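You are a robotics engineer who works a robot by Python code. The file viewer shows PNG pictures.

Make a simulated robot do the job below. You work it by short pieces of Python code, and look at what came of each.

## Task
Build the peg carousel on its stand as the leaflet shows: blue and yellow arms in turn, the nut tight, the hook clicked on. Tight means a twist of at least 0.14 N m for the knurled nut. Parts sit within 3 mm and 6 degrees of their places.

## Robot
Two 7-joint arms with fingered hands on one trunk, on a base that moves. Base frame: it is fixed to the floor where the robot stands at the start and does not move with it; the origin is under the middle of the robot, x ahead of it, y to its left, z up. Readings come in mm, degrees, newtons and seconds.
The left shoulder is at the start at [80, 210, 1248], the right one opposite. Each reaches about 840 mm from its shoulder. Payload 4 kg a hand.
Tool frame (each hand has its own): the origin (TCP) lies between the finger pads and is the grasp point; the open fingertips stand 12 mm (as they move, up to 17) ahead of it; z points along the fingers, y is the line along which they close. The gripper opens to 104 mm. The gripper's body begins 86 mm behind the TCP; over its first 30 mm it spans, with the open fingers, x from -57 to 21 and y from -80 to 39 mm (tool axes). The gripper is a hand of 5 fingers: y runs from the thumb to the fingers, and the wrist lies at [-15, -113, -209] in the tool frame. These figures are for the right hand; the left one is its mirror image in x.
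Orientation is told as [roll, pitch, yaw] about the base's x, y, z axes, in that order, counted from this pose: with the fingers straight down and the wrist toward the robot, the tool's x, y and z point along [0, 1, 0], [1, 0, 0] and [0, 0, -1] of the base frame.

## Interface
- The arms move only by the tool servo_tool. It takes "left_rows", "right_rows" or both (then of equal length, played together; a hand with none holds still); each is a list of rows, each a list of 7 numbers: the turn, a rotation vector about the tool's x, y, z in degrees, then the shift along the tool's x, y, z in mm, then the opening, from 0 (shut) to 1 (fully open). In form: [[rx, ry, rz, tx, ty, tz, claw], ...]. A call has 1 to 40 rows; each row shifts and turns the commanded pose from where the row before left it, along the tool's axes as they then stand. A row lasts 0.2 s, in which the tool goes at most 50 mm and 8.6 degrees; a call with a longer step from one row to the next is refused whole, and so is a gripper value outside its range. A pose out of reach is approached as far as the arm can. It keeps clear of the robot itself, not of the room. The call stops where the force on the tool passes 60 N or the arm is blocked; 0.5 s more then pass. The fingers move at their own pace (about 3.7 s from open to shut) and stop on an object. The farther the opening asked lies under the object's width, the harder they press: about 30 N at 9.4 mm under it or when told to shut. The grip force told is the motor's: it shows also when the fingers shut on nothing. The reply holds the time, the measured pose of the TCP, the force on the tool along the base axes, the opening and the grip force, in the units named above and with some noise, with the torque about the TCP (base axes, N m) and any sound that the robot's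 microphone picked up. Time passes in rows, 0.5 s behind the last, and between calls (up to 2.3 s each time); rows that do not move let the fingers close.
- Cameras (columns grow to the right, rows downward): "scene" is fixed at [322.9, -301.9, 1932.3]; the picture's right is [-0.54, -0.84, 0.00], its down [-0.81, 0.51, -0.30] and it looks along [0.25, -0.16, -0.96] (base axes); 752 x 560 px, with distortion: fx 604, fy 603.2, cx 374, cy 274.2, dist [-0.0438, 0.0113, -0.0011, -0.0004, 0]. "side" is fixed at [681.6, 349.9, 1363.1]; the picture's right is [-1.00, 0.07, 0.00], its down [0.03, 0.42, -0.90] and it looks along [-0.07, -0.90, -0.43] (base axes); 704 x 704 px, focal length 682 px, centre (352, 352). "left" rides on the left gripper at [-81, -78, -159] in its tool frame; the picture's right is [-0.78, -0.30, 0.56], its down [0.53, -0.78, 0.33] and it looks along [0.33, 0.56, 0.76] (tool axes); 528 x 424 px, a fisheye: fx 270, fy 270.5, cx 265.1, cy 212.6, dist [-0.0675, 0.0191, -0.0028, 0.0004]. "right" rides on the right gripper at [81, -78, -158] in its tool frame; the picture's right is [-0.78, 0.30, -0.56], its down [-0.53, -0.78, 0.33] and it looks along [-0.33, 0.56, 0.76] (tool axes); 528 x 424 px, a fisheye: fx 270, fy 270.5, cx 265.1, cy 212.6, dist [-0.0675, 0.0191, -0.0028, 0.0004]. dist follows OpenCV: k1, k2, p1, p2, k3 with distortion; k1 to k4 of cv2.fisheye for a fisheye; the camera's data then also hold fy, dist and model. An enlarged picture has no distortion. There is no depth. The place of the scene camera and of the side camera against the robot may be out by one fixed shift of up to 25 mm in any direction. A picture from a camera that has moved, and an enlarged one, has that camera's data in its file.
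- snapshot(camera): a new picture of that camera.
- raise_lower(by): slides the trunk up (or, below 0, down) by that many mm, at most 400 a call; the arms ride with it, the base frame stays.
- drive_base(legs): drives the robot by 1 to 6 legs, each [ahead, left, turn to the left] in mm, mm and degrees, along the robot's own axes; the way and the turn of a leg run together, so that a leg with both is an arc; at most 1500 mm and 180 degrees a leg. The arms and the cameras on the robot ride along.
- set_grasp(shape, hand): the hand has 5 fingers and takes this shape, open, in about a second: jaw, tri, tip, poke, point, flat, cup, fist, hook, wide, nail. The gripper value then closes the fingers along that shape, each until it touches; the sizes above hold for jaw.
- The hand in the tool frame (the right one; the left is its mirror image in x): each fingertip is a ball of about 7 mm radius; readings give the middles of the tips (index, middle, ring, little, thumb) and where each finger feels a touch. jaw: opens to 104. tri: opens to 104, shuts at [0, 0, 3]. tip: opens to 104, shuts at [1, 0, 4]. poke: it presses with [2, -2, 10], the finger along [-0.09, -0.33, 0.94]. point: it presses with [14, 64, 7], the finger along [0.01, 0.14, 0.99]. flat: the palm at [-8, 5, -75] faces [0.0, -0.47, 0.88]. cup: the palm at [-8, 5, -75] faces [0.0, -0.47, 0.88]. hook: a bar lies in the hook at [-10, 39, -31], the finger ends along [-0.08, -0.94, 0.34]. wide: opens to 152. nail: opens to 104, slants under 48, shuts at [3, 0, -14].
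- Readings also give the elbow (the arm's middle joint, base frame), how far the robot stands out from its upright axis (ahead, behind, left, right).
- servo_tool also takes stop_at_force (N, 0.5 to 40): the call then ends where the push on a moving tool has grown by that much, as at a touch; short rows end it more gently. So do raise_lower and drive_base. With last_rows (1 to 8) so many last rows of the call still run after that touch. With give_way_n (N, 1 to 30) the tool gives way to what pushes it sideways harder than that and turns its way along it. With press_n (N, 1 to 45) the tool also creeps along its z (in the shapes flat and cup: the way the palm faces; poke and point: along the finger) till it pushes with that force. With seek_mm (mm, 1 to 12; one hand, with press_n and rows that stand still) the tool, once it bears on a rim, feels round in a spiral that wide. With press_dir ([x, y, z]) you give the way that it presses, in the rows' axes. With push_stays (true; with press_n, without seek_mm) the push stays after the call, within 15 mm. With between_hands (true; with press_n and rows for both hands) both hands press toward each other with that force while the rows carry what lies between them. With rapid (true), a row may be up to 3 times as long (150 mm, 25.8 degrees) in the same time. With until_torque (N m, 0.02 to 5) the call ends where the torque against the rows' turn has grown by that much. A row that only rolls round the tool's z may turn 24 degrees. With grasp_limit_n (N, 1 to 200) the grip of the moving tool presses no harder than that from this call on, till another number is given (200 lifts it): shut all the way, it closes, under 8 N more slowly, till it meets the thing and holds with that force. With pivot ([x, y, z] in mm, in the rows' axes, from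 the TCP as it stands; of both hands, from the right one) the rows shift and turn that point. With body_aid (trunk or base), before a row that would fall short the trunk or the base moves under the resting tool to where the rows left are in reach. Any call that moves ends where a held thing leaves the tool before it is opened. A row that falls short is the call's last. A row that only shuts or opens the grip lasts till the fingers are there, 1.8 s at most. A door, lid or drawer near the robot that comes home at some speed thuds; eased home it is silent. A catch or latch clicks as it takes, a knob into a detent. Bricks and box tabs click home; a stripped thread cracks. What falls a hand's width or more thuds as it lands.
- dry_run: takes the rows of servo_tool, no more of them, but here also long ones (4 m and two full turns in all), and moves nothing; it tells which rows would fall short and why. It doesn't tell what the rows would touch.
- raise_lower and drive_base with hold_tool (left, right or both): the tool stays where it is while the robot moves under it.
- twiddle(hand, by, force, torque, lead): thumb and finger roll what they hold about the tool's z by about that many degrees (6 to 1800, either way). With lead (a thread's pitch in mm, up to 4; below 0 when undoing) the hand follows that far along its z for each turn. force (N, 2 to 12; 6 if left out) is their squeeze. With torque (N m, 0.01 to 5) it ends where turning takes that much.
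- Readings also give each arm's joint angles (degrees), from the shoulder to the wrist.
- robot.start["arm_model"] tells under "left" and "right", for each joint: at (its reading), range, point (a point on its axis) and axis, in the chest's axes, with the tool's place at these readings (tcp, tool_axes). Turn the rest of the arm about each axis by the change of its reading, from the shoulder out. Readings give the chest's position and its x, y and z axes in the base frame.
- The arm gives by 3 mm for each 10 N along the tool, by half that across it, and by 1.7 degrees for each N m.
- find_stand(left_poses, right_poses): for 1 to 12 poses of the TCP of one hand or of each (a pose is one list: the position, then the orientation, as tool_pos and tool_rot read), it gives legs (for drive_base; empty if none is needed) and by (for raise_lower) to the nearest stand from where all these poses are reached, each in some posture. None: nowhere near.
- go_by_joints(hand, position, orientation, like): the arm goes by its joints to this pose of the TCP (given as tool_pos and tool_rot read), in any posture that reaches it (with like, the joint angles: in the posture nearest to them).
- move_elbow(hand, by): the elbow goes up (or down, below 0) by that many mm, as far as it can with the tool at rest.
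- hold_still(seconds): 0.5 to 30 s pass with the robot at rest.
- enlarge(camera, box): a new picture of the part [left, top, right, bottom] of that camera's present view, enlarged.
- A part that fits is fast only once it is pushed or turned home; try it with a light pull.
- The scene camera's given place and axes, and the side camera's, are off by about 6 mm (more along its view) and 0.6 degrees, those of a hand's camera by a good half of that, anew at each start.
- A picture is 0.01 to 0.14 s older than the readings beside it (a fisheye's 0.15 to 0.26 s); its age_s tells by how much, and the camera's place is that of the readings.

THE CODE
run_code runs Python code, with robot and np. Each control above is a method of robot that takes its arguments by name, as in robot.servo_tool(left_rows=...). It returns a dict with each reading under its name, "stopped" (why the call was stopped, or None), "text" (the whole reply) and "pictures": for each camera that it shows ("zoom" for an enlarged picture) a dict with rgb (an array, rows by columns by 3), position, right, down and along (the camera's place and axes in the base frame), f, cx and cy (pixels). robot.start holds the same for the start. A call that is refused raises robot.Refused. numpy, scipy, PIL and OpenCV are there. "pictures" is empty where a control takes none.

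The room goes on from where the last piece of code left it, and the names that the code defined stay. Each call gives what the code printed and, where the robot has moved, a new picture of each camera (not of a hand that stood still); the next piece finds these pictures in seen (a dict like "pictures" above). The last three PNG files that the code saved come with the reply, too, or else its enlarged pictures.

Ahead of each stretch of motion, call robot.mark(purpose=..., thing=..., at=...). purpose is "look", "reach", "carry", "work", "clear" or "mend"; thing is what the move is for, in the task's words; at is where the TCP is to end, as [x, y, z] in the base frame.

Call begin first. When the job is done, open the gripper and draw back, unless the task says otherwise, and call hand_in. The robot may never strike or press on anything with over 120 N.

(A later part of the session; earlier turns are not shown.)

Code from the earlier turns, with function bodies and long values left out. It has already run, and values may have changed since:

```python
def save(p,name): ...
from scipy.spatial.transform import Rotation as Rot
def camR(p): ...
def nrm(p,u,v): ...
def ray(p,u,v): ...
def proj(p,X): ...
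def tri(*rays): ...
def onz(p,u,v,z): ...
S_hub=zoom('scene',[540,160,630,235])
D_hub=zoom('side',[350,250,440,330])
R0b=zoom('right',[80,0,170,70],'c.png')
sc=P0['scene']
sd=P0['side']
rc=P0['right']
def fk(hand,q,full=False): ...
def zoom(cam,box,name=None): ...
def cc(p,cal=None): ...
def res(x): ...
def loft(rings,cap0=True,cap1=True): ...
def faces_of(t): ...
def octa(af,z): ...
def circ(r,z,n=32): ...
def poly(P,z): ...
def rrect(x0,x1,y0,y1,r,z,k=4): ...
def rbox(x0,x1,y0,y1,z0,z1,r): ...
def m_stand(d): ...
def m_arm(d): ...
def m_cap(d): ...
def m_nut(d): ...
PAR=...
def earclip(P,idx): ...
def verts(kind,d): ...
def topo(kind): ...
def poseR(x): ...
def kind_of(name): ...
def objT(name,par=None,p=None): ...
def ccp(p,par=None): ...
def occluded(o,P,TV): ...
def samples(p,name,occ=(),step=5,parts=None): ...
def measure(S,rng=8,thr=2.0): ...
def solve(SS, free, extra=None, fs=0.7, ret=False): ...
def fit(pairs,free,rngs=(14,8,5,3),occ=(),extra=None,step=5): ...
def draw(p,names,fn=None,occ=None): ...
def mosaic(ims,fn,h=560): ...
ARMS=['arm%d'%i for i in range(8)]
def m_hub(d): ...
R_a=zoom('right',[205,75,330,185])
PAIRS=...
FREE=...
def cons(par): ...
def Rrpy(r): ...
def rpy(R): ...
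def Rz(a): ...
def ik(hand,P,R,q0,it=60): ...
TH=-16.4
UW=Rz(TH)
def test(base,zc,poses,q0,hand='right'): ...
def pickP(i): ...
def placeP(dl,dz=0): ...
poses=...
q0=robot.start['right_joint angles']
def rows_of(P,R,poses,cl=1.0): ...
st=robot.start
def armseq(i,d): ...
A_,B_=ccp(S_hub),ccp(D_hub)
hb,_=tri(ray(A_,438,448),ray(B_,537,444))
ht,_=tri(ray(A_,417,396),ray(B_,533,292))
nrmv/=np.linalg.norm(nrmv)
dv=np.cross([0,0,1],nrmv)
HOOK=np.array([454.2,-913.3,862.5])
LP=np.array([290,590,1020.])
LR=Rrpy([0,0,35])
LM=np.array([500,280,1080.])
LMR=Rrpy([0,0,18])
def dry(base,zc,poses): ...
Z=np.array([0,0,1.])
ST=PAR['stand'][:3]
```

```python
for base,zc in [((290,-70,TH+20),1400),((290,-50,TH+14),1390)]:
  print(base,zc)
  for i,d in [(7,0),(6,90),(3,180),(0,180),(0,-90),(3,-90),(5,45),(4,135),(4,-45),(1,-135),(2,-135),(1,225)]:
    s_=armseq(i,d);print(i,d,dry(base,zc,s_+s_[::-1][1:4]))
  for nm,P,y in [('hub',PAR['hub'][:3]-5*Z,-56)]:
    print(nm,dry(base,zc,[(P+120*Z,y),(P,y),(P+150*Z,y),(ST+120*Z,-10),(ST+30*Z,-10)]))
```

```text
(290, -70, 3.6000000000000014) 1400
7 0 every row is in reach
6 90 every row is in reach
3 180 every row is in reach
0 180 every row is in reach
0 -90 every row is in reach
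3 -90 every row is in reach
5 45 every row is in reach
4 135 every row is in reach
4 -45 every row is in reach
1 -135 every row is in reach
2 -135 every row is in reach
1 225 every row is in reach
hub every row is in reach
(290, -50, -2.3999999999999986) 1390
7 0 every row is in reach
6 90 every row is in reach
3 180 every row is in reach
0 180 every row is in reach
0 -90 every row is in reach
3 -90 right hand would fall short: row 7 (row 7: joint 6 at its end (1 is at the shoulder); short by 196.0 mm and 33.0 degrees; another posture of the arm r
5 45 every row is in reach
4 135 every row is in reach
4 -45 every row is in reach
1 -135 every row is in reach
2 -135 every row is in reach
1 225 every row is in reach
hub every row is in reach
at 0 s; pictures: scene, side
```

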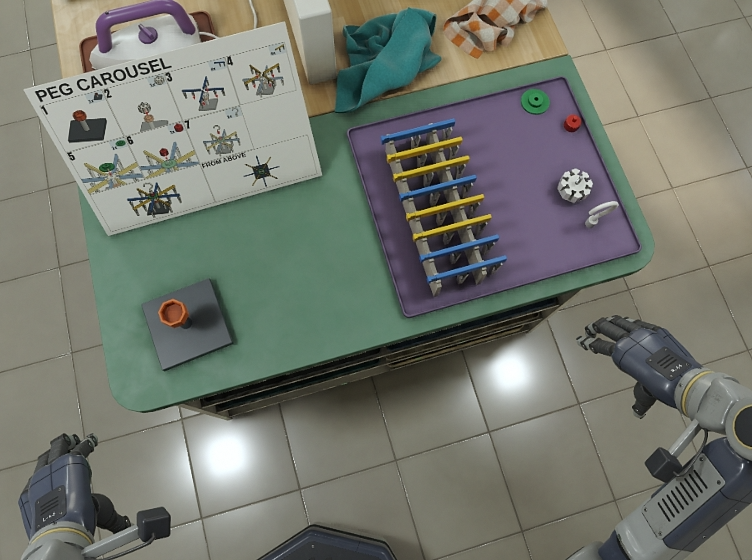

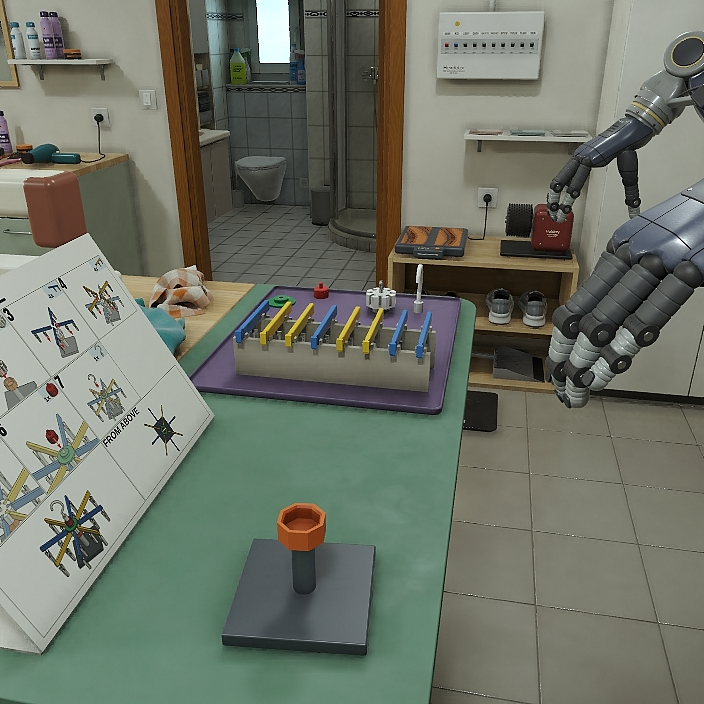

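```python
print(R_a['rd']['text'][:600])
from scipy.interpolate import BSpline
def smooth_path(W,vmax=42,wmax=7.8,acc=10,vend=3,rad=40):
    # W rows: x,y,z,roll,pitch,yaw(unwrapped),claw ; corners are rounded
    W=np.array(W,float);k=vmax/wmax
    def dist(a,b): return max(np.linalg.norm(b[:3]-a[:3]),k*np.linalg.norm(b[3:6]-a[3:6]))
    rad=np.broadcast_to(rad,len(W));pts=[W[0]]
    for i in range(1,len(W)-1):
        l0,l1=dist(W[i-1],W[i]),dist(W[i],W[i+1])
        a=W[i]+(W[i-1]-W[i])*min(.5,rad[i]/l0);b=W[i]+(W[i+1]-W[i])*min(.5,rad[i]/l1)
        for t in np.linspace(0,1,21): pts.append((1-t)**2*a+2*t*(1-t)*W[i]+t*t*b)
    pts.append(W[-1]);pts=np.array(pts)
    s_=np.r_[0,np.cumsum([dist(a,b)+1e-9 for a,b in zip(pts[:-1],pts[1:])])];L=s_[-1]
    g=np.linspace(0,L,800);v=np.minimum(vmax,np.minimum(np.sqrt(vend**2+2*acc*g),np.sqrt(vend**2+2*acc*.7*(L-g))))
    t=np.r_[0,np.cumsum(np.diff(g)/(.5*(v[1:]+v[:-1])))];n=max(1,int(np.ceil(t[-1])))
    sg=np.interp(np.linspace(0,t[-1],n+1)[1:],t,g)
    return np.array([np.interp(sg,s_,pts[:,j]) for j in range(7)]).T
LAST=dict(st)
CMD={h:[np.array(st[h+'_tool_pos'],float),Rrpy([0,0,0]),1.0] for h in['left','right']}
def show(r,h='right'):
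    print('t',r.get('time'),'stop:',r['stopped'],'pos',r[h+'_tool_pos'],'rot',r[h+'_tool_rot'],'F',r[h+'_contact_force'],'T',r[h+'_torque'],'w',r[h+'_grip_width'],'ff',r[h+'_finger_force'])
    print('   cmd',CMD[h][0],rpy(CMD[h][1]),'q',r[h+'_joint angles'],'elbow',r[h+'_elbow'])
    for k,v in r.items():
        if k not in st and not k.startswith('left' if h=='right' else 'right'): print('   ',k,':',v)
def play(poses,cl=None,h='right',quiet=False,**kw):
    global LAST
    P,R,c=CMD[h];cl=c if cl is None else cl
    rows=rows_of(P,R,poses,cl)
    r=robot.servo_tool(**{h+'_rows':rows},**kw);LAST=r
    if r['stopped'] or 'press_n' in kw or 'give_way_n' in kw: CMD[h]=[np.array(r[h+'_tool_pos'],float),Rrpy(r[h+'_tool_rot']),rows[-1][6]]
    else: CMD[h]=[np.array(poses[-1][0],float),poses[-1][1],rows[-1][6]]
    if not quiet: show(r,h)
    return r
def cur(h='right',near=40):
    e=rpy(CMD[h][1]);e[2]=(e[2]-near+180)%360-180+near;return np.r_[CMD[h][0],e,CMD[h][2]]
def go(W,h='right',near=40,dryrun=False,pk={},**kw):
    X=smooth_path([cur(h,near)]+[np.array(w,float) for w in W],**pk);ps=[(x[:3],Rrpy(x[3:6])) for x in X];cl=np.clip(X[:,6],0,1)
    assert len(X)<=40,len(X)
    if dryrun:
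        r=robot.dry_run(**{h+'_rows':rows_of(CMD[h][0],CMD[h][1],ps,cl)});t=' | '.join(l for l in r['text'].split('\n') if 'fingertips' not in l);print(len(X),'rows:',t);return 'every row' in t
    return play(ps,cl,h,**kw)
Wl=[np.r_[LM+[30,0,0],0,0,18,1],np.r_[LP,0,0,35,1]]
if go(Wl,'left',dryrun=True,pk=dict(rad=200)):
    robot.mark(purpose='clear',thing='left arm, out of the way of the work',at=LP.tolist())
    go(Wl,'left',pk=dict(rad=200))
    robot.mark(purpose='reach',thing='hub',at=[530,-797,1262])
    r=robot.raise_lower(by=150);show(r)
    r=robot.drive_base(legs=[[254,-158,3.4]]);show(r);LAST=r
    print(r['text'])
```

```text
3.68 times; it has an f, cx and cy of its own
22 rows: every row is in reach
t 4.8 stop: None pos [290.3, 592.8, 1021.9] rot [0.2, 0.2, 35.1] F [0.1, -0.5, 0.5] T [0.0, 0.02, -0.03] w 103.5 ff 0.1
   cmd [ 290.  590. 1020.] [ 0.  0. 35.] q [98.7, 41.9, -35.7, 101.7, 39.5, -96.9, -9.2] elbow [39.1, 396.6, 1013.9]
    left joints allow a turn about the tool's z of : [170.0, -210.0]
t 7.2 stop: None pos [231.4, -663.2, 1260.5] rot [0.0, 0.0, 0.0] F [-0.2, 0.0, -0.1] T [0.02, -0.02, 0.04] w 103.5 ff 0.0
   cmd [ 231.2 -663.2 1111.9] [0. 0. 0.] q [98.9, 67.4, -24.1, 68.2, 66.3, -110.4, -50.0] elbow [32.6, -475.2, 1265.5]
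t 9.8 stop: None pos [534.7, -798.2, 1260.4] rot [0.1, 0.1, 3.5] F [0.6, -0.5, 0.9] T [0.0, 0.05, -0.01] w 103.5 ff 0.1
   cmd [ 231.2 -663.2 1111.9] [0. 0. 0.] q [98.8, 67.5, -24.1, 68.2, 66.3, -110.5, -50.0] elbow [322.5, -623.3, 1268.2]
time: 9.8
left_tool_pos: [515.3, 457.7, 1171.8]
left_tool_rot: [0.0, 0.1, 38.5]
left_contact_force: [0.5, 0.5, 0.2]
left_torque: [0.01, 0.0, 0.0]
left_grip_width: 103.5
left_finger_force: 0.1
left_shape: jaw
left_fingertips: [[-6.0, 57.0, 2.1], [10.9, 59.4, 3.5], [27.7, 59.6, 0.3], [42.8, 57.0, -18.5], [-0.3, -58.3, 2.1]]
left_joint angles: [98.6, 41.9, -35.3, 101.8, 39.6, -97.0, -9.3]
left_elbow: [278.3, 245.8, 1162.3]
right_tool_pos: [534.7, -798.2, 1260.4]
right_tool_rot: [0.1, 0.1, 3.5]
right_contact_force: [0.6, -0.5, 0.9]
right_torque: [0.0, 0.05, -0.01]
right_grip_width: 103.5
right_finger_force: 0.1
right_shape: jaw
right_fingertips: [[6.1, 58.2, 3.3], [-11.4, 59.3, 4.3], [-28.0, 58.9, 0.2], [-43.7, 57.3, -18.6], [0.1, -60.0, 2.1]]
right_joint angles: [98.8, 67.5, -24.1, 68.2, 66.3, -110.5, -50.0]
right_elbow: [322.5, -623.3, 1268.2]
trunk travel left (down, up): [-772.0, 68.0]
robot x, y, heading: [259.0, -150.7, 3.7]
stands out: [353.0, 270.0, 669.0, 728.0]
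chest position: [262.9, -152.0, 1397.4]
chest axes: [[0.9981, 0.0612, -0.0015], [-0.0612, 0.9981, 0.0009], [0.0015, -0.0008, 1.0]]
at 10 s; pictures: scene, right, left, side
```

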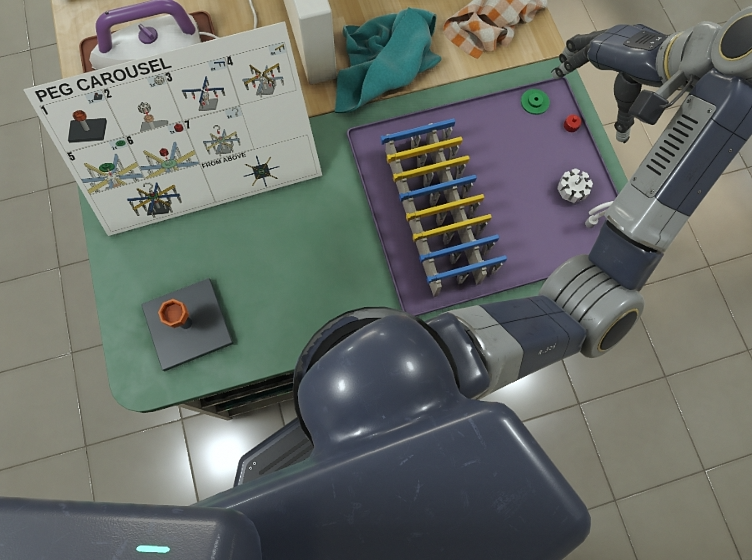

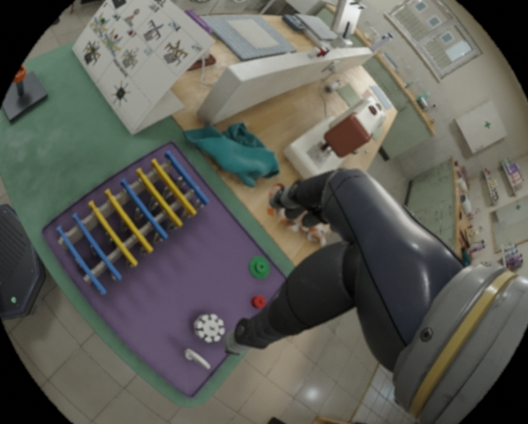

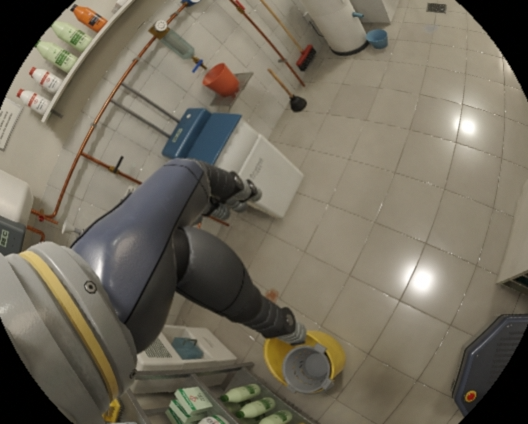

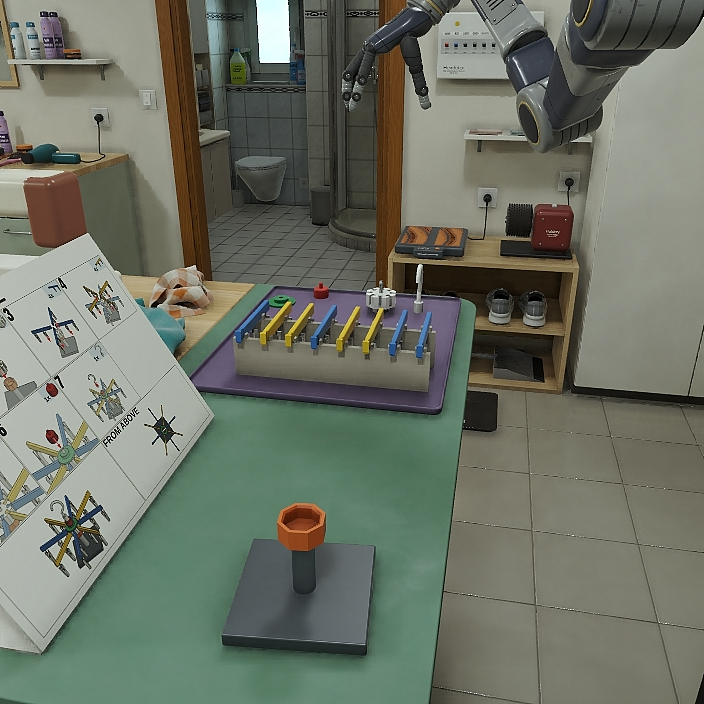

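```python
def sync(r,h='right'):
    CMD[h]=[np.array(r[h+'_tool_pos'],float),Rrpy(r[h+'_tool_rot']),CMD[h][2]]
sync(LAST);sync(LAST,'left')
r=robot.snapshot(camera='right');print({k:v for k,v in r.items() if k!='pictures'})
for i in range(3):
    p=robot.snapshot(camera='right')['pictures']['right'];print(p['position'],p['right'].tolist(),p['along'].tolist())
Rt=Rrpy(LAST['right_tool_rot']);print(Rt.T@(p['position']-LAST['right_tool_pos']),(Rt.T@camR(p)).round(4).tolist())
Rt=Rrpy(st['right_tool_rot']);print(Rt.T@(rc['position']-st['right_tool_pos']),(Rt.T@camR(rc)).round(4).tolist())
NJ=[0]
def view():
    global HP
    HP=dict(robot.snapshot(camera='right')['pictures']['right']);HP['cam']='right'
    NJ[0]+=1;HP['jit']='j%d'%NJ[0];PAR[HP['jit']]=np.zeros(6);HP['tool']=(Rrpy(LAST['right_tool_rot']),np.array(LAST['right_tool_pos'],float));return HP
def zat(cam,pts,pad=8,mag=6):
    base={'scene':sc,'side':sd}.get(cam) or HP
    uv=proj(ccp(base),pts);h,w=base['rgb'].shape[:2];c=(uv.min(0)+uv.max(0))/2;sz=np.maximum(uv.max(0)-uv.min(0)+2*pad,min(h,w)/mag)
    box=np.r_[np.maximum(c-sz/2,0),np.minimum(c+sz/2,[w,h])]
    p=zoom(cam,box);p['tool']=HP['tool']
    if cam=='right': p['jit']=HP['jit']
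    return p
def wv(*names):
    out=[]
    for n in names: R,t=objT(n,p=HP);k=kind_of(n);out.append(verts(k,PAR['d_'+k])@R.T+t)
    return np.concatenate(out)
view()
R1a=zat('right',wv(*ARMS));R1h=zat('right',wv('hub','cap','nut'));R1s=zat('right',wv('stand'))
mosaic([draw(R1a,ARMS),draw(R1h,['hub','cap','nut']),draw(R1s,['stand'])],'a.png')
```

```text
{'stopped': None, 'text': 'taken', 'taken': ''}
[ 450.3 -722.8 1421. ] [0.3443, -0.7576, 0.5545] [0.574, -0.2975, -0.7629]
[ 450.3 -722.8 1421. ] [0.3443, -0.7576, 0.5545] [0.574, -0.2975, -0.7629]
[ 450.3 -722.8 1421. ] [0.3443, -0.7576, 0.5545] [0.574, -0.2975, -0.7629]
[  80.69  -79.92 -160.32] [[-0.7762, -0.5351, -0.3333], [0.2965, -0.7765, 0.5561], [-0.5564, 0.3328, 0.7614]]
[  80.5  -79.2 -158.5] [[-0.7762, -0.5349, -0.3337], [0.2977, -0.7776, 0.5539], [-0.5558, 0.3306, 0.7628]]
at 10 s; pictures: a.png
```

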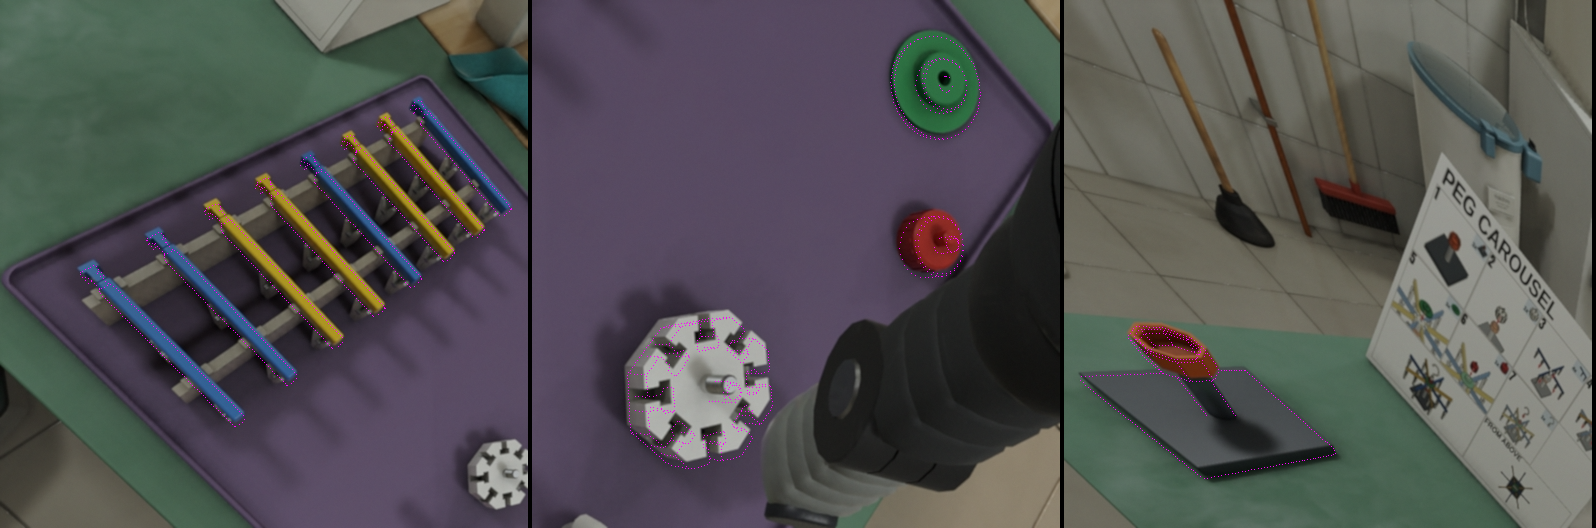

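```python
JS=[.3]*3+[.03]*3
PAIRS+=[(R1a,n) for n in ARMS]+[(R1h,'hub',[0,1]),(R1h,'cap'),(R1h,'nut'),(R1s,'stand')]
FREE[HP['jit']]=(np.zeros(6),JS)
o=fit(PAIRS,FREE,rngs=(10,6,4,3),occ=ARMS,extra=cons,step=7);print(o[1][-12:])
for k in ['arm0','arm7','hub','stand','c_scene','c_side','c_left','c_right',HP['jit']]: print(k,PAR[k],o[0][k])
H=PAR['hub'];yw=H[5]-45;G=H[:3]+Rrpy([0,0,yw])@[.7,0,8]
W=[np.r_[G[:2],1060,0,0,yw,.72],np.r_[G[:2],975,0,0,yw,.7]]
if go(W,dryrun=True):
    robot.mark(purpose='reach',thing='hub',at=G.tolist())
    r=go(W);print(r['right_fingertips'],r['pictures'].keys())
    view();Rt=Rrpy(LAST['right_tool_rot']);print(Rt.T@(HP['position']-LAST['right_tool_pos']),(Rt.T@camR(HP)).round(4).tolist())
    if 'right' in r['pictures']: print(r['pictures']['right']['position'],HP['position'])
```

```text
[('right', 'arm0', 48, 0.47), ('right', 'arm1', 52, 0.44), ('right', 'arm2', 53, 0.44), ('right', 'arm3', 55, 0.48), ('right', 'arm4', 59, 0.42), ('right', 'arm5', 54, 0.44), ('right', 'arm6', 53, 0.29), ('right', 'arm7', 73, 0.26), ('right', 'hub', 212, 0.32), ('right', 'cap', 104, 0.26), ('right', 'nut', 75, 0.5), ('right', 'stand', 158, 0.51)]
arm0 [ 781.17 -645.97  946.21    0.      0.   -105.79] [1.52 1.51 1.48 0.   0.   0.09]
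arm7 [ 511.58 -569.6   946.2     0.      0.   -105.85] [1.49 1.46 1.48 0.   0.   0.08]
hub [ 529.56 -921.1   902.17    0.      0.    -10.61] [1.65 1.5  1.5  0.   0.   0.1 ]
stand [ 684.82 -173.42  958.64    0.      0.     -9.27] [1.46 1.48 1.48 0.   0.   0.08]
c_scene [23.23 -3.81  6.37  0.02  0.43 -0.49] [1.59 1.55 1.54 0.03 0.04 0.07]
c_side [ 8.56 -4.09 19.17  0.32 -0.35  0.15] [1.67 1.52 1.52 0.03 0.07 0.03]
c_left [ 1.3   3.37 -1.74  0.1  -0.25 -0.29] [1.54 1.52 1.52 0.1  0.08 0.1 ]
c_right [ 0.48 -2.74  1.87  0.45 -0.26 -0.11] [1.52 1.48 1.51 0.05 0.04 0.05]
j1 [-0.36  0.67  0.03 -0.05 -0.02 -0.07] [0.25 0.27 0.25 0.02 0.02 0.02]
14 rows: every row is in reach
t 13.5 stop: None pos [527.7, -921.1, 974.5] rot [0.0, 0.1, -55.8] F [-0.5, -0.8, 0.3] T [0.03, 0.02, 0.02] w 74.0 ff 0.0
   cmd [ 530.14 -920.7   975.  ] [  0.     0.   -55.61] q [88.8, 43.6, -15.7, 47.3, 24.0, -55.0, -22.3] elbow [366.5, -550.2, 1167.9]
    right joints allow a turn about the tool's z of : [90.0, -40.0]
[[5.7, 42.3, 3.7], [-11.3, 43.6, 4.4], [-27.2, 44.1, 0.2], [-43.2, 46.3, -12.4], [-0.3, -43.9, 3.4]] dict_keys([])
[  82.66  -79.04 -160.36] [[-0.7759, -0.5354, -0.3335], [0.2965, -0.7763, 0.5563], [-0.5568, 0.3328, 0.7611]]
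at 14 s; pictures: scene, right, side
```

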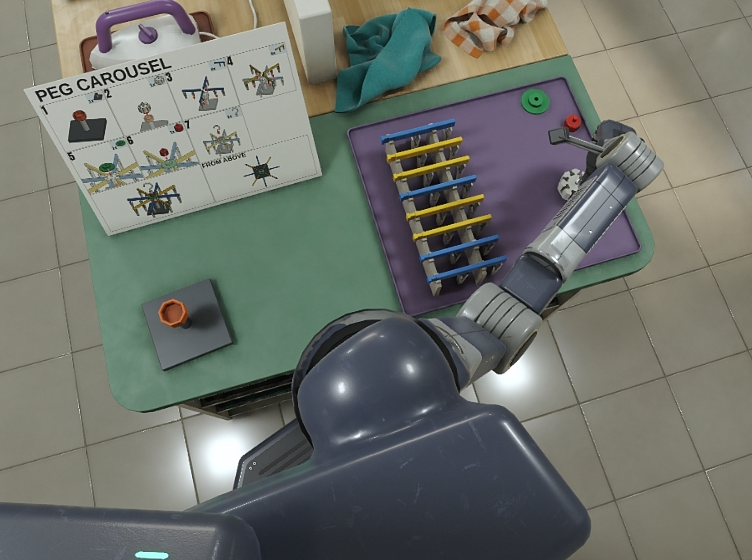

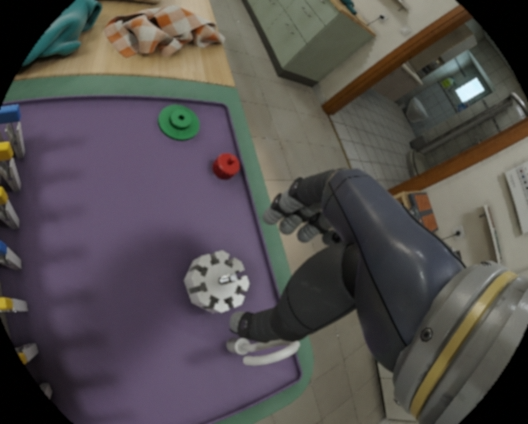

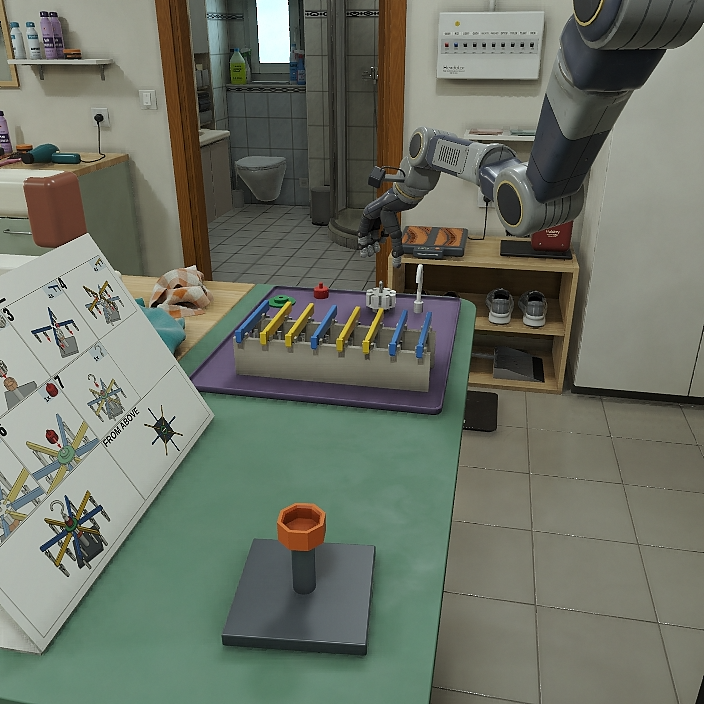

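```python
R2h=zat('right',wv('hub'));R2c=zat('right',wv('cap','nut'))
PAIRS+=[(R2h,'hub',[0,1]),(R2c,'cap'),(R2c,'nut')]
FREE[HP['jit']]=(np.zeros(6),[1]*3+[.1]*3);FREE['j1']=(np.zeros(6),[1]*3+[.1]*3)
PAR['j0']=np.zeros(6);R_a['jit']='j0';R0b['jit']='j0';FREE['j0']=FREE['j1']
o=fit(PAIRS,FREE,rngs=(10,6,4,3),occ=ARMS,extra=cons,step=7);print(o[1][-15:])
for k in ['arm0','arm7','hub','stand','c_scene','c_side','c_left','c_right','j0','j1','j2']: print(k,PAR[k],o[0][k])
def drawballs(p,C,r=7,im=None,col=(0,255,0)):
    im=p['rgb'].copy() if im is None else im;q=ccp(p)
    for c in C:
        v=c-q['position'];v/=np.linalg.norm(v);a=np.cross(v,[.1,.2,1]);a/=np.linalg.norm(a);b=np.cross(v,a);t=np.linspace(0,2*np.pi,60)
        for u,w in proj(q,c+r*(np.outer(np.cos(t),a)+np.outer(np.sin(t),b))):
            if 0<=u<im.shape[1] and 0<=w<im.shape[0]: im[int(w),int(u)]=col
    return im
Rt,tt=HP['tool'];tips=np.array(LAST['right_fingertips'])@Rt.T+tt
tips2=tips-tt+HP['position']-Rt@[81,-78,-158]
a=zat('right',tips[:4],15);b=zat('right',tips[4:],15);c=zat('side',tips,10)
mosaic([drawballs(p,tips2,im=drawballs(p,tips),col=(255,0,0)) for p in (a,b,c)],'a.png')
mosaic([draw(R2h,['hub']),draw(R2c,['cap','nut'])],'b.png')
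```

```text
[('right', 'arm0', 48, 0.27), ('right', 'arm1', 52, 0.33), ('right', 'arm2', 53, 0.37), ('right', 'arm3', 55, 0.33), ('right', 'arm4', 59, 0.42), ('right', 'arm5', 54, 0.36), ('right', 'arm6', 56, 0.24), ('right', 'arm7', 73, 0.23), ('right', 'hub', 212, 0.28), ('right', 'cap', 104, 0.23), ('right', 'nut', 75, 0.47), ('right', 'stand', 159, 0.52), ('right', 'hub', 566, 0.11), ('right', 'cap', 207, 0.12), ('right', 'nut', 119, 0.59)]
arm0 [ 780.92 -646.57  947.11    0.      0.   -106.1 ] [1.05 1.27 1.49 0.   0.   0.12]
arm7 [ 511.91 -568.92  947.1     0.      0.   -106.09] [1.06 1.05 1.49 0.   0.   0.12]
hub [ 528.23 -920.02  903.18    0.      0.    -10.91] [1.08 1.06 1.51 0.   0.   0.11]
stand [ 686.93 -174.11  959.46    0.      0.     -9.54] [1.46 1.22 1.49 0.   0.   0.11]
c_scene [21.41 -4.18  6.99  0.04  0.5  -0.22] [1.35 1.3  1.55 0.03 0.05 0.1 ]
c_side [ 3.93 -4.78 19.68  0.32 -0.1   0.26] [2.27 1.48 1.34 0.03 0.1  0.05]
c_left [ 0.08  1.65 -0.67  0.23 -0.2  -0.15] [1.36 1.49 1.49 0.11 0.08 0.11]
c_right [-0.94 -3.63  1.56  0.25 -0.16  0.04] [1.21 1.13 1.34 0.09 0.07 0.1 ]
j0 [-0.06 -1.12  0.03  0.07  0.    0.08] [0.71 0.76 0.7  0.07 0.06 0.06]
j1 [-0.06  0.64 -0.25 -0.03 -0.01 -0.07] [0.69 0.76 0.66 0.07 0.07 0.06]
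j2 [-0.03 -0.11  0.46 -0.01 -0.02 -0.01] [0.81 0.84 0.74 0.07 0.07 0.06]
at 14 s; pictures: a.png, b.png
```

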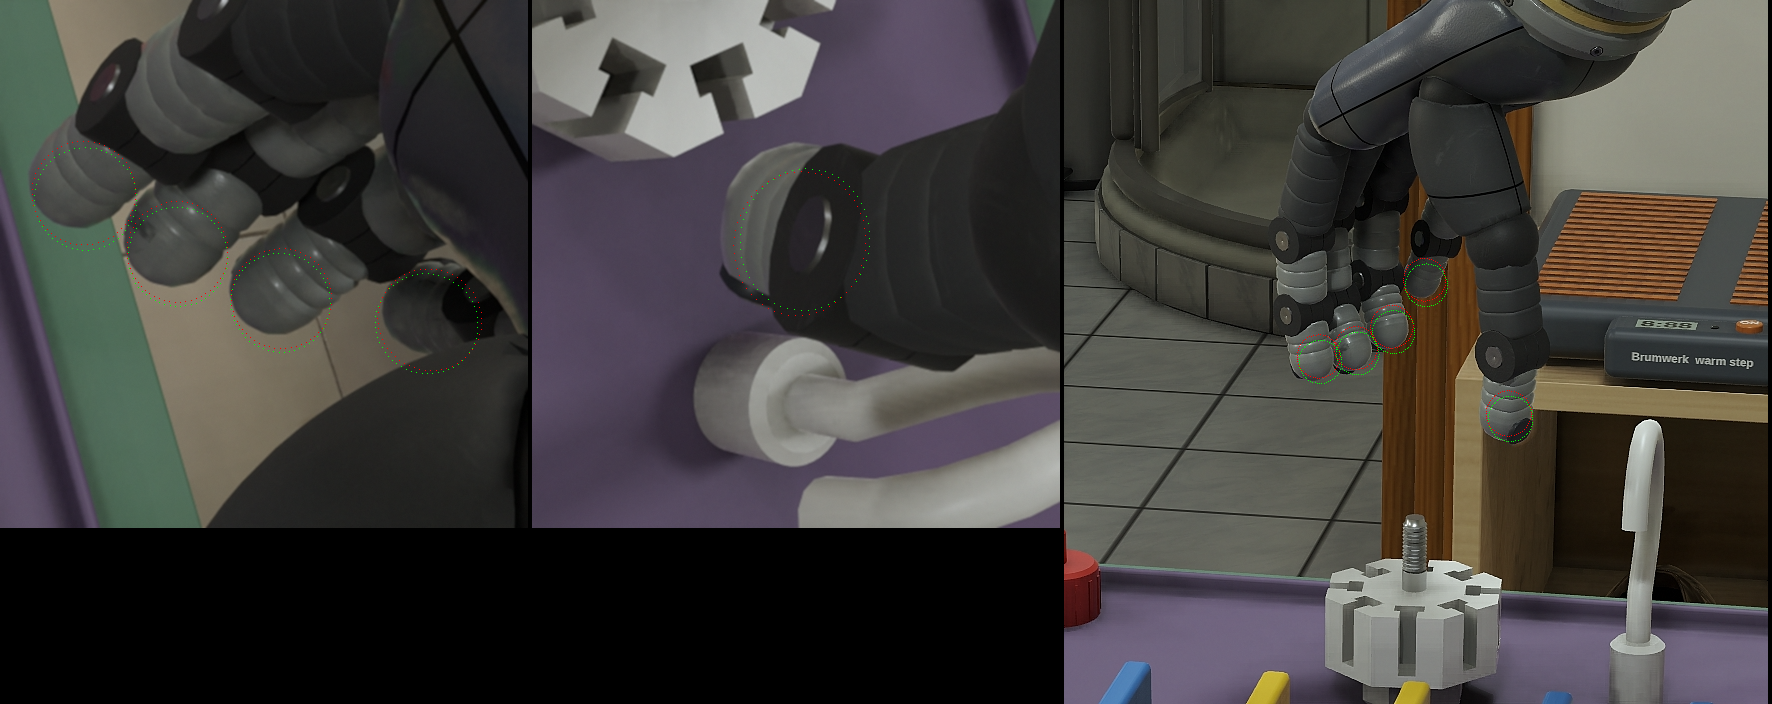

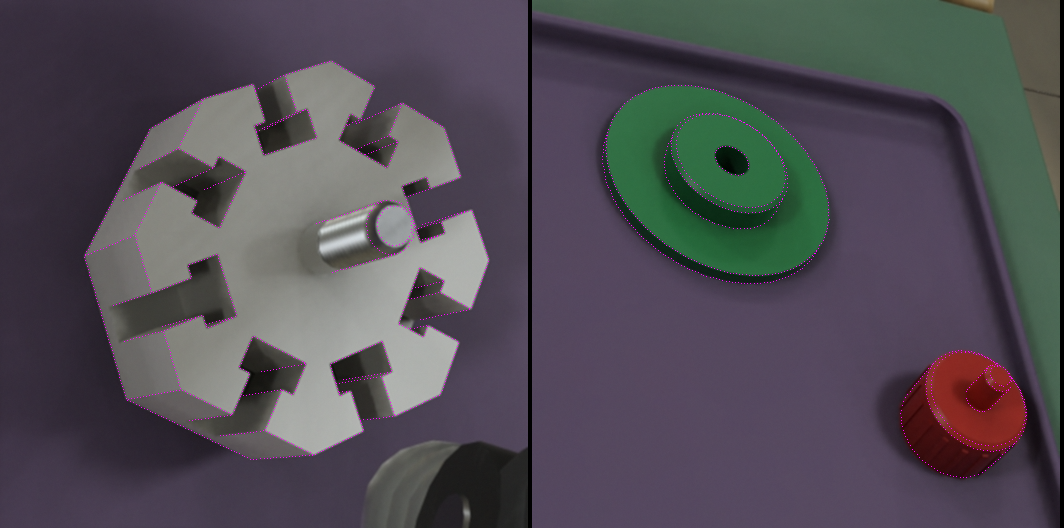

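```python
q=ccp(HP);Rc=camR(q);Rt=Rrpy(LAST['right_tool_rot']);tt=np.array(LAST['right_tool_pos'])+[2.5,-1,1]
TCT=[Rc.T@Rt,Rc.T@(tt-q['position'])]
def toolT(p,par=None):
    q=ccp(p,par);Rc=np.array([q['right'],q['down'],q['along']]).T;return Rc@TCT[0],q['position']+Rc@TCT[1]
def objT(name,par=None,p=None):
    x=(par or PAR)[name];return poseR(x),x[:3]
def synct():
    R,t=toolT(HP);CMD['right'][0]=t;CMD['right'][1]=R
    print('true tool',t,rpy(R),'minus reading',t-LAST['right_tool_pos'])
def grip(c,n=1,**kw):
    return play([(CMD['right'][0],CMD['right'][1])]*n,c,**kw)
synct()
H=PAR['hub'];yw=H[5]-45;G=H[:3]+Rrpy([0,0,yw])@[.7,0,8]
r=go([np.r_[G+[0,0,25],0,0,yw,.68],np.r_[G,0,0,yw,.66]])
view();synct();print(G)
r=grip(.46,3,grasp_limit_n=18);print(r['text'])
view();synct()
PAR['hub_g']=PAR['hub'].copy()
a=zat('right',wv('hub'));b=zat('side',wv('hub'))
print(fit([(a,'hub_g',[0,1]),(b,'hub_g',[0,1])],{'hub_g':(None,[3,3,3,3,3,3])}),PAR['hub_g'],PAR['hub'])
mosaic([draw(a,['hub_g']),draw(b,['hub_g'])],'a.png')
```

```text
true tool [ 530.2 -922.1  975.5] [ -0.    0.1 -55.8] minus reading [ 2.5 -1.   1. ]
t 15.0 stop: None pos [525.4, -917.3, 895.4] rot [0.1, 0.2, -55.8] F [0.3, -0.2, -0.2] T [-0.04, 0.01, 0.02] w 69.2 ff 0.1
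   cmd [ 528.81 -919.63  895.18] [  0.     0.   -55.91] q [86.6, 43.7, -13.9, 31.3, 28.3, -40.7, -30.2] elbow [374.1, -548.3, 1166.3]
    right joints allow a turn about the tool's z of : [70.0, -20.0]
true tool [ 526.02 -919.79  895.96] [  0.06   0.09 -55.86] minus reading [ 0.62 -2.49  0.56]
[ 528.81 -919.63  895.18]
t 16.9 stop: None pos [525.5, -917.3, 895.7] rot [0.0, 0.1, -55.8] F [-0.3, 0.2, 0.5] T [-0.02, 0.0, -0.07] w 50.9 ff 9.2
   cmd [ 526.02 -919.79  895.96] [  0.06   0.09 -55.86] q [86.6, 43.7, -14.0, 31.4, 28.3, -40.7, -30.1] elbow [374.1, -548.3, 1166.3]
    right_mean force : [0.08, -0.03, -0.01]
    right_touch : [[6.2, 28.8, 5.1], [-11.0, 28.9, 4.6], None, None, [0.0, -27.4, 2.4]]
    right joints allow a turn about the tool's z of : [70.0, -20.0]
time: 16.9
left_tool_pos: [514.2, 457.4, 1171.1]
left_tool_rot: [0.0, 0.1, 38.5]
left_contact_force: [-0.5, 0.5, 1.0]
left_mean force: [-0.1, 0.15, -0.1]
left_torque: [0.01, -0.01, 0.0]
left_grip_width: 103.5
left_finger_force: 0.1
left_shape: jaw
left_fingertips: [[-6.0, 57.0, 2.1], [10.9, 59.4, 3.5], [27.7, 59.6, 0.3], [42.8, 57.0, -18.5], [-0.3, -58.3, 2.1]]
left_joint angles: [98.6, 41.9, -35.3, 101.7, 39.6, -97.0, -9.3]
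left_elbow: [276.7, 248.9, 1162.5]
right_tool_pos: [525.5, -917.3, 895.7]
right_tool_rot: [0.0, 0.1, -55.8]
right_contact_force: [-0.3, 0.2, 0.5]
right_mean force: [0.08, -0.03, -0.01]
right_torque: [-0.02, 0.0, -0.07]
right_grip_width: 50.9
right_finger_force: 9.2
right_shape: jaw
right_fingertips: [[5.3, 34.7, 4.3], [-10.5, 34.3, 3.6], [-27.0, 27.8, 0.4], [-41.7, 29.9, -11.9], [-0.4, -31.7, 3.6]]
right_touch: [[6.2, 28.8, 5.1], [-11.0, 28.9, 4.6], -, -, [0.0, -27.4, 2.4]]
right_joint angles: [86.6, 43.7, -14.0, 31.4, 28.3, -40.7, -30.1]
right_elbow: [374.1, -548.3, 1166.3]
right joints allow a turn about the tool's z of: [70.0, -20.0]
trunk travel left (down, up): [-772.0, 68.0]
robot x, y, heading: [258.9, -150.7, 3.7]
stands out: [352.0, 270.0, 670.0, 851.0]
chest position: [262.8, -151.6, 1397.8]
chest axes: [[0.9981, 0.0611, -0.001], [-0.0611, 0.9981, 0.0005], [0.001, -0.0004, 1.0]]
true tool [ 526.15 -919.83  896.25] [  0.04   0.05 -55.85] minus reading [ 0.65 -2.53  0.55]
({'hub_g': array([0.02, 0.04, 0.06, 0.08, 0.09, 0.05])}, [('right', 'hub_g', 741, 0.17), ('side', 'hub_g', 320, 0.81)]) [ 527.13 -920.17  902.96    0.27    0.14  -11.68] [ 528.23 -920.02  903.18    0.      0.    -10.91]
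at 17 s; pictures: scene, right, side, a.png
```

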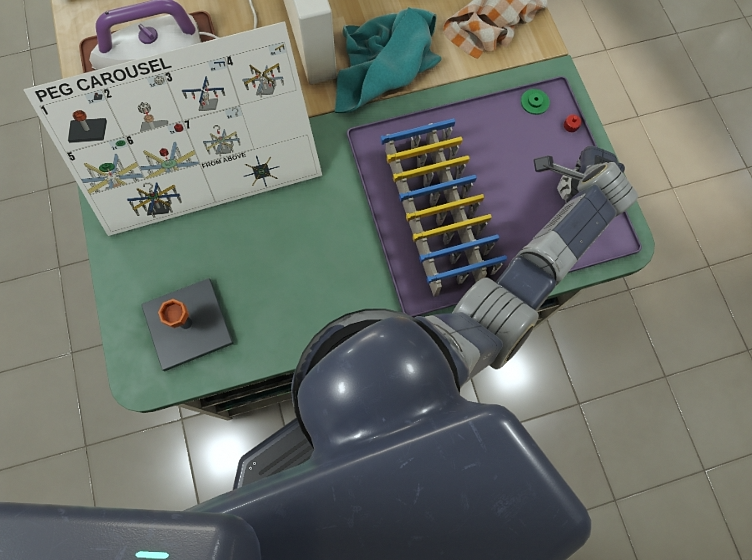

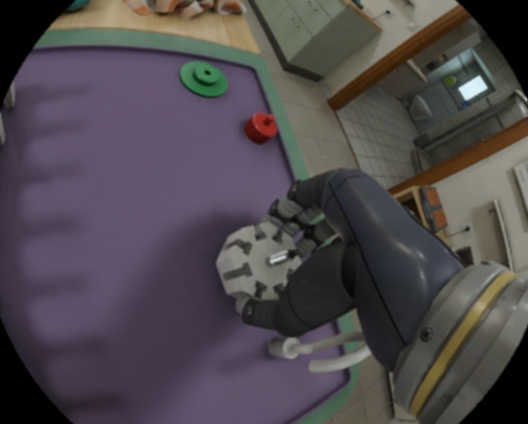

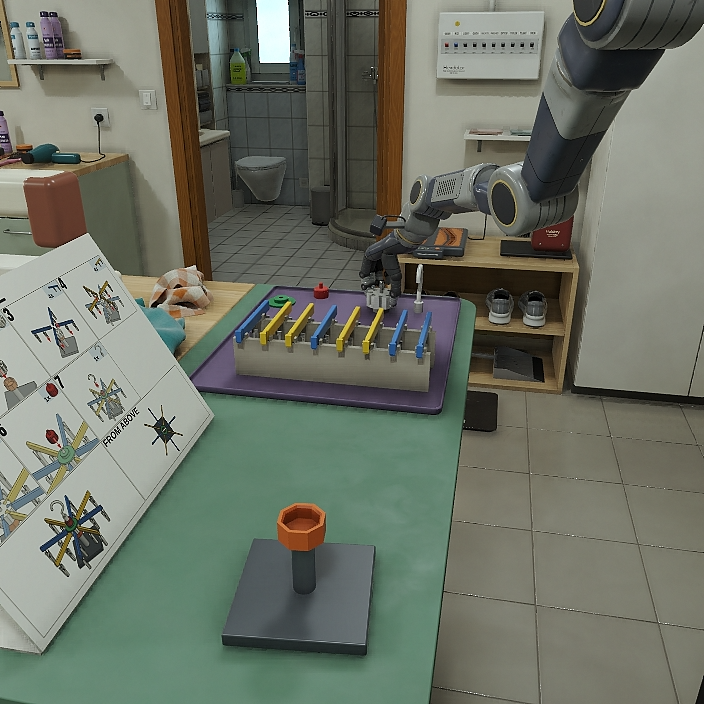

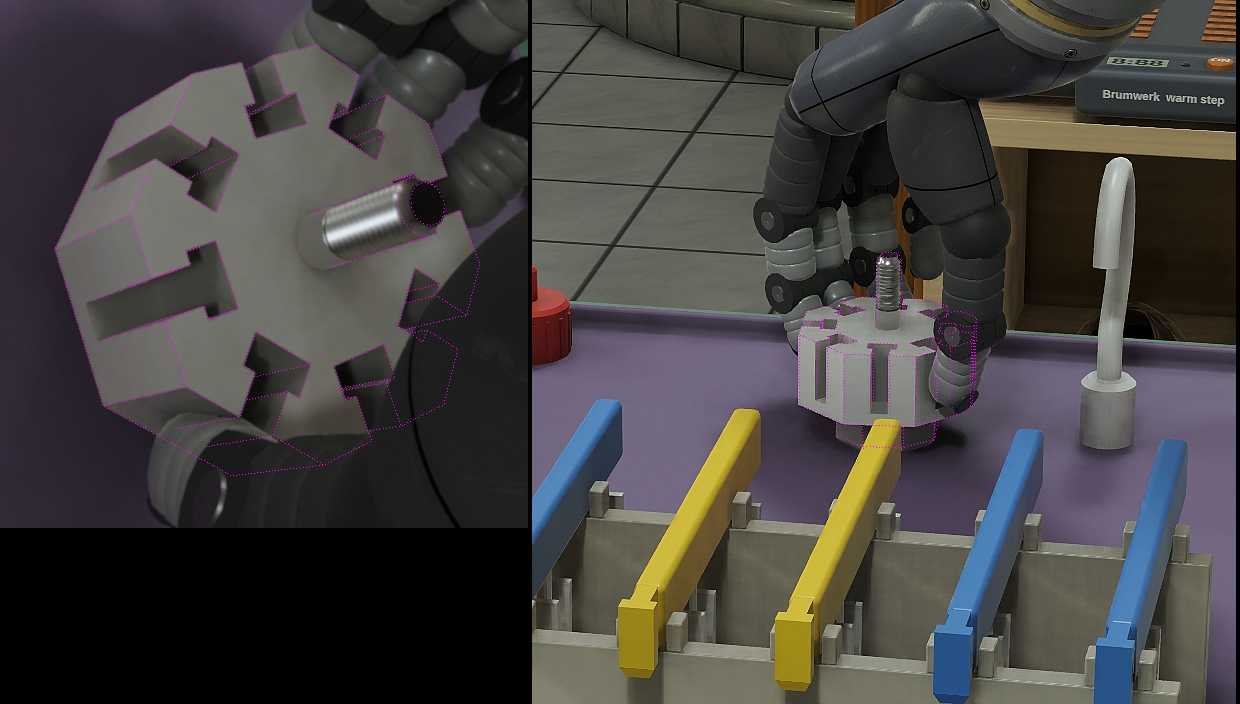

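```python
ST=PAR['stand'][:3].copy();ys=PAR['stand'][5]
c0=cur();tg=ST+[0,0,24-7+14+9]
W=[np.r_[c0[:2],c0[2]+15,0,0,c0[5],.39],np.r_[c0[:2]+[6,4],1035,0,0,c0[5],.39],np.r_[675,-570,1040,0,0,-30,.39],np.r_[tg[:2],1045,0,0,ys+.7,.39],np.r_[tg,0,0,ys+.7,.39]]
pk=dict(rad=[0,5,55,200,35,0])
if go(W,dryrun=True,pk=pk):
    robot.mark(purpose='carry',thing='hub',at=(ST+[0,0,17]).tolist())
    R0_,t0_=toolT(HP);rel=(R0_.T@poseR(PAR['hub_g']),R0_.T@(PAR['hub_g'][:3]-t0_))
    r=go(W,pk=pk);print(r['right_touch'])
    view();synct()
    def topose(R,t):
        yaw=np.degrees(np.arctan2(R[1,0]-R[0,1],R[0,0]+R[1,1]));v=Rot.from_matrix(Rz(-yaw)@R).as_rotvec(degrees=True);return np.r_[t,v[0],v[1],yaw]
    R1_,t1_=toolT(HP);PAR['hub_a']=topose(R1_@rel[0],R1_@rel[1]+t1_)
    pts=np.r_[wv('hub_a'),wv('stand')[:40]]
    Ha=zat('right',pts);Hs=zat('right',wv('stand'));Hb=zat('side',pts);Hc=zat('scene',pts)
    mosaic([draw(p,['hub_a','stand']) for p in (Ha,Hb,Hc)],'a.png')
```

```text
27 rows: every row is in reach
t 21.5 stop: stopped in row 20 (right hand): the held thing left the tool; the commanded pose is now the measured one pos [680.7, -340.6, 1041.7] rot [-0.3, -0.2, -17.8] F [-0.3, -0.8, -0.9] T [0.01, -0.03, -0.01] w 40.2 ff 0.2
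   cmd [ 680.7 -340.6 1041.7] [ -0.3  -0.2 -17.8] q [55.8, -9.4, -56.8, 121.1, -20.0, -80.0, 16.7] elbow [307.9, -317.3, 1103.2]
    right joints allow a turn about the tool's z of : [40.0, -250.0]
    heard : thud
    stopped in row 20 (right hand) : the held thing left the tool; the commanded pose is now the measured one
Traceback (most recent call last):
  File "code24", line 9, in <module>
    r=go(W,pk=pk);print(r['right_touch'])
                        ~^^^^^^^^^^^^^^^
KeyError: 'right_touch'
at 21 s; pictures: scene, right, side
```

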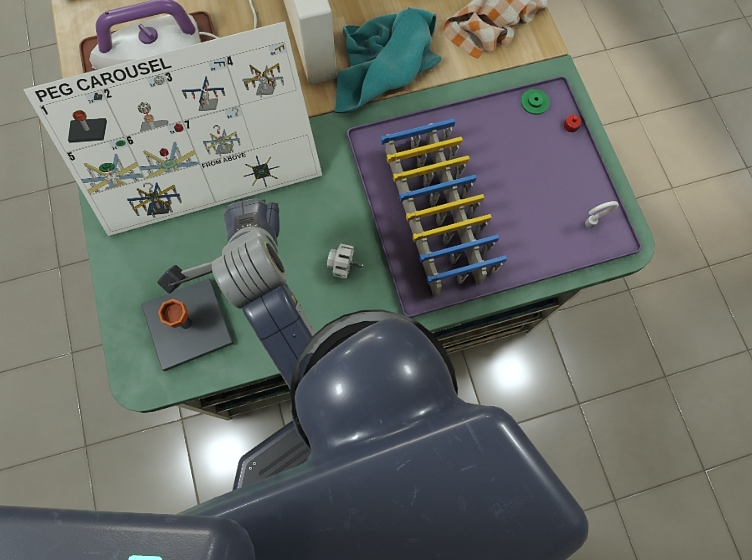

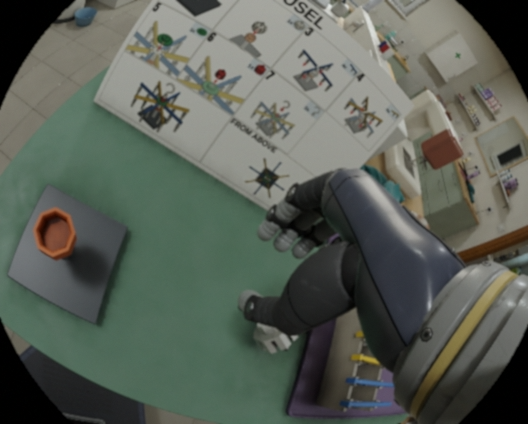

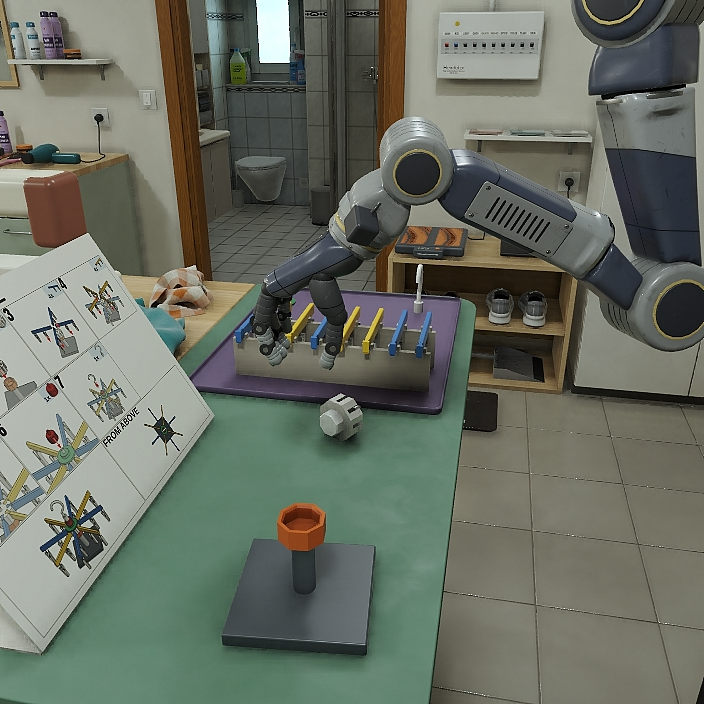

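```python
print(LAST['right_fingertips'])
view()
Ga=zoom('scene',[298,215,392,309],'a.png');Gb=zoom('side',[282,360,400,478],'b.png');Gc=zoom('right',[235,295,315,375],'c.png')
Gc['jit']=HP['jit']
```

```text
[[6.6, 27.2, 4.7], [-11.1, 27.3, 3.8], [-27.0, 27.8, 0.4], [-41.7, 29.9, -11.9], [0.0, -28.3, 2.5]]
at 21 s; pictures: a.png, b.png, c.png
```

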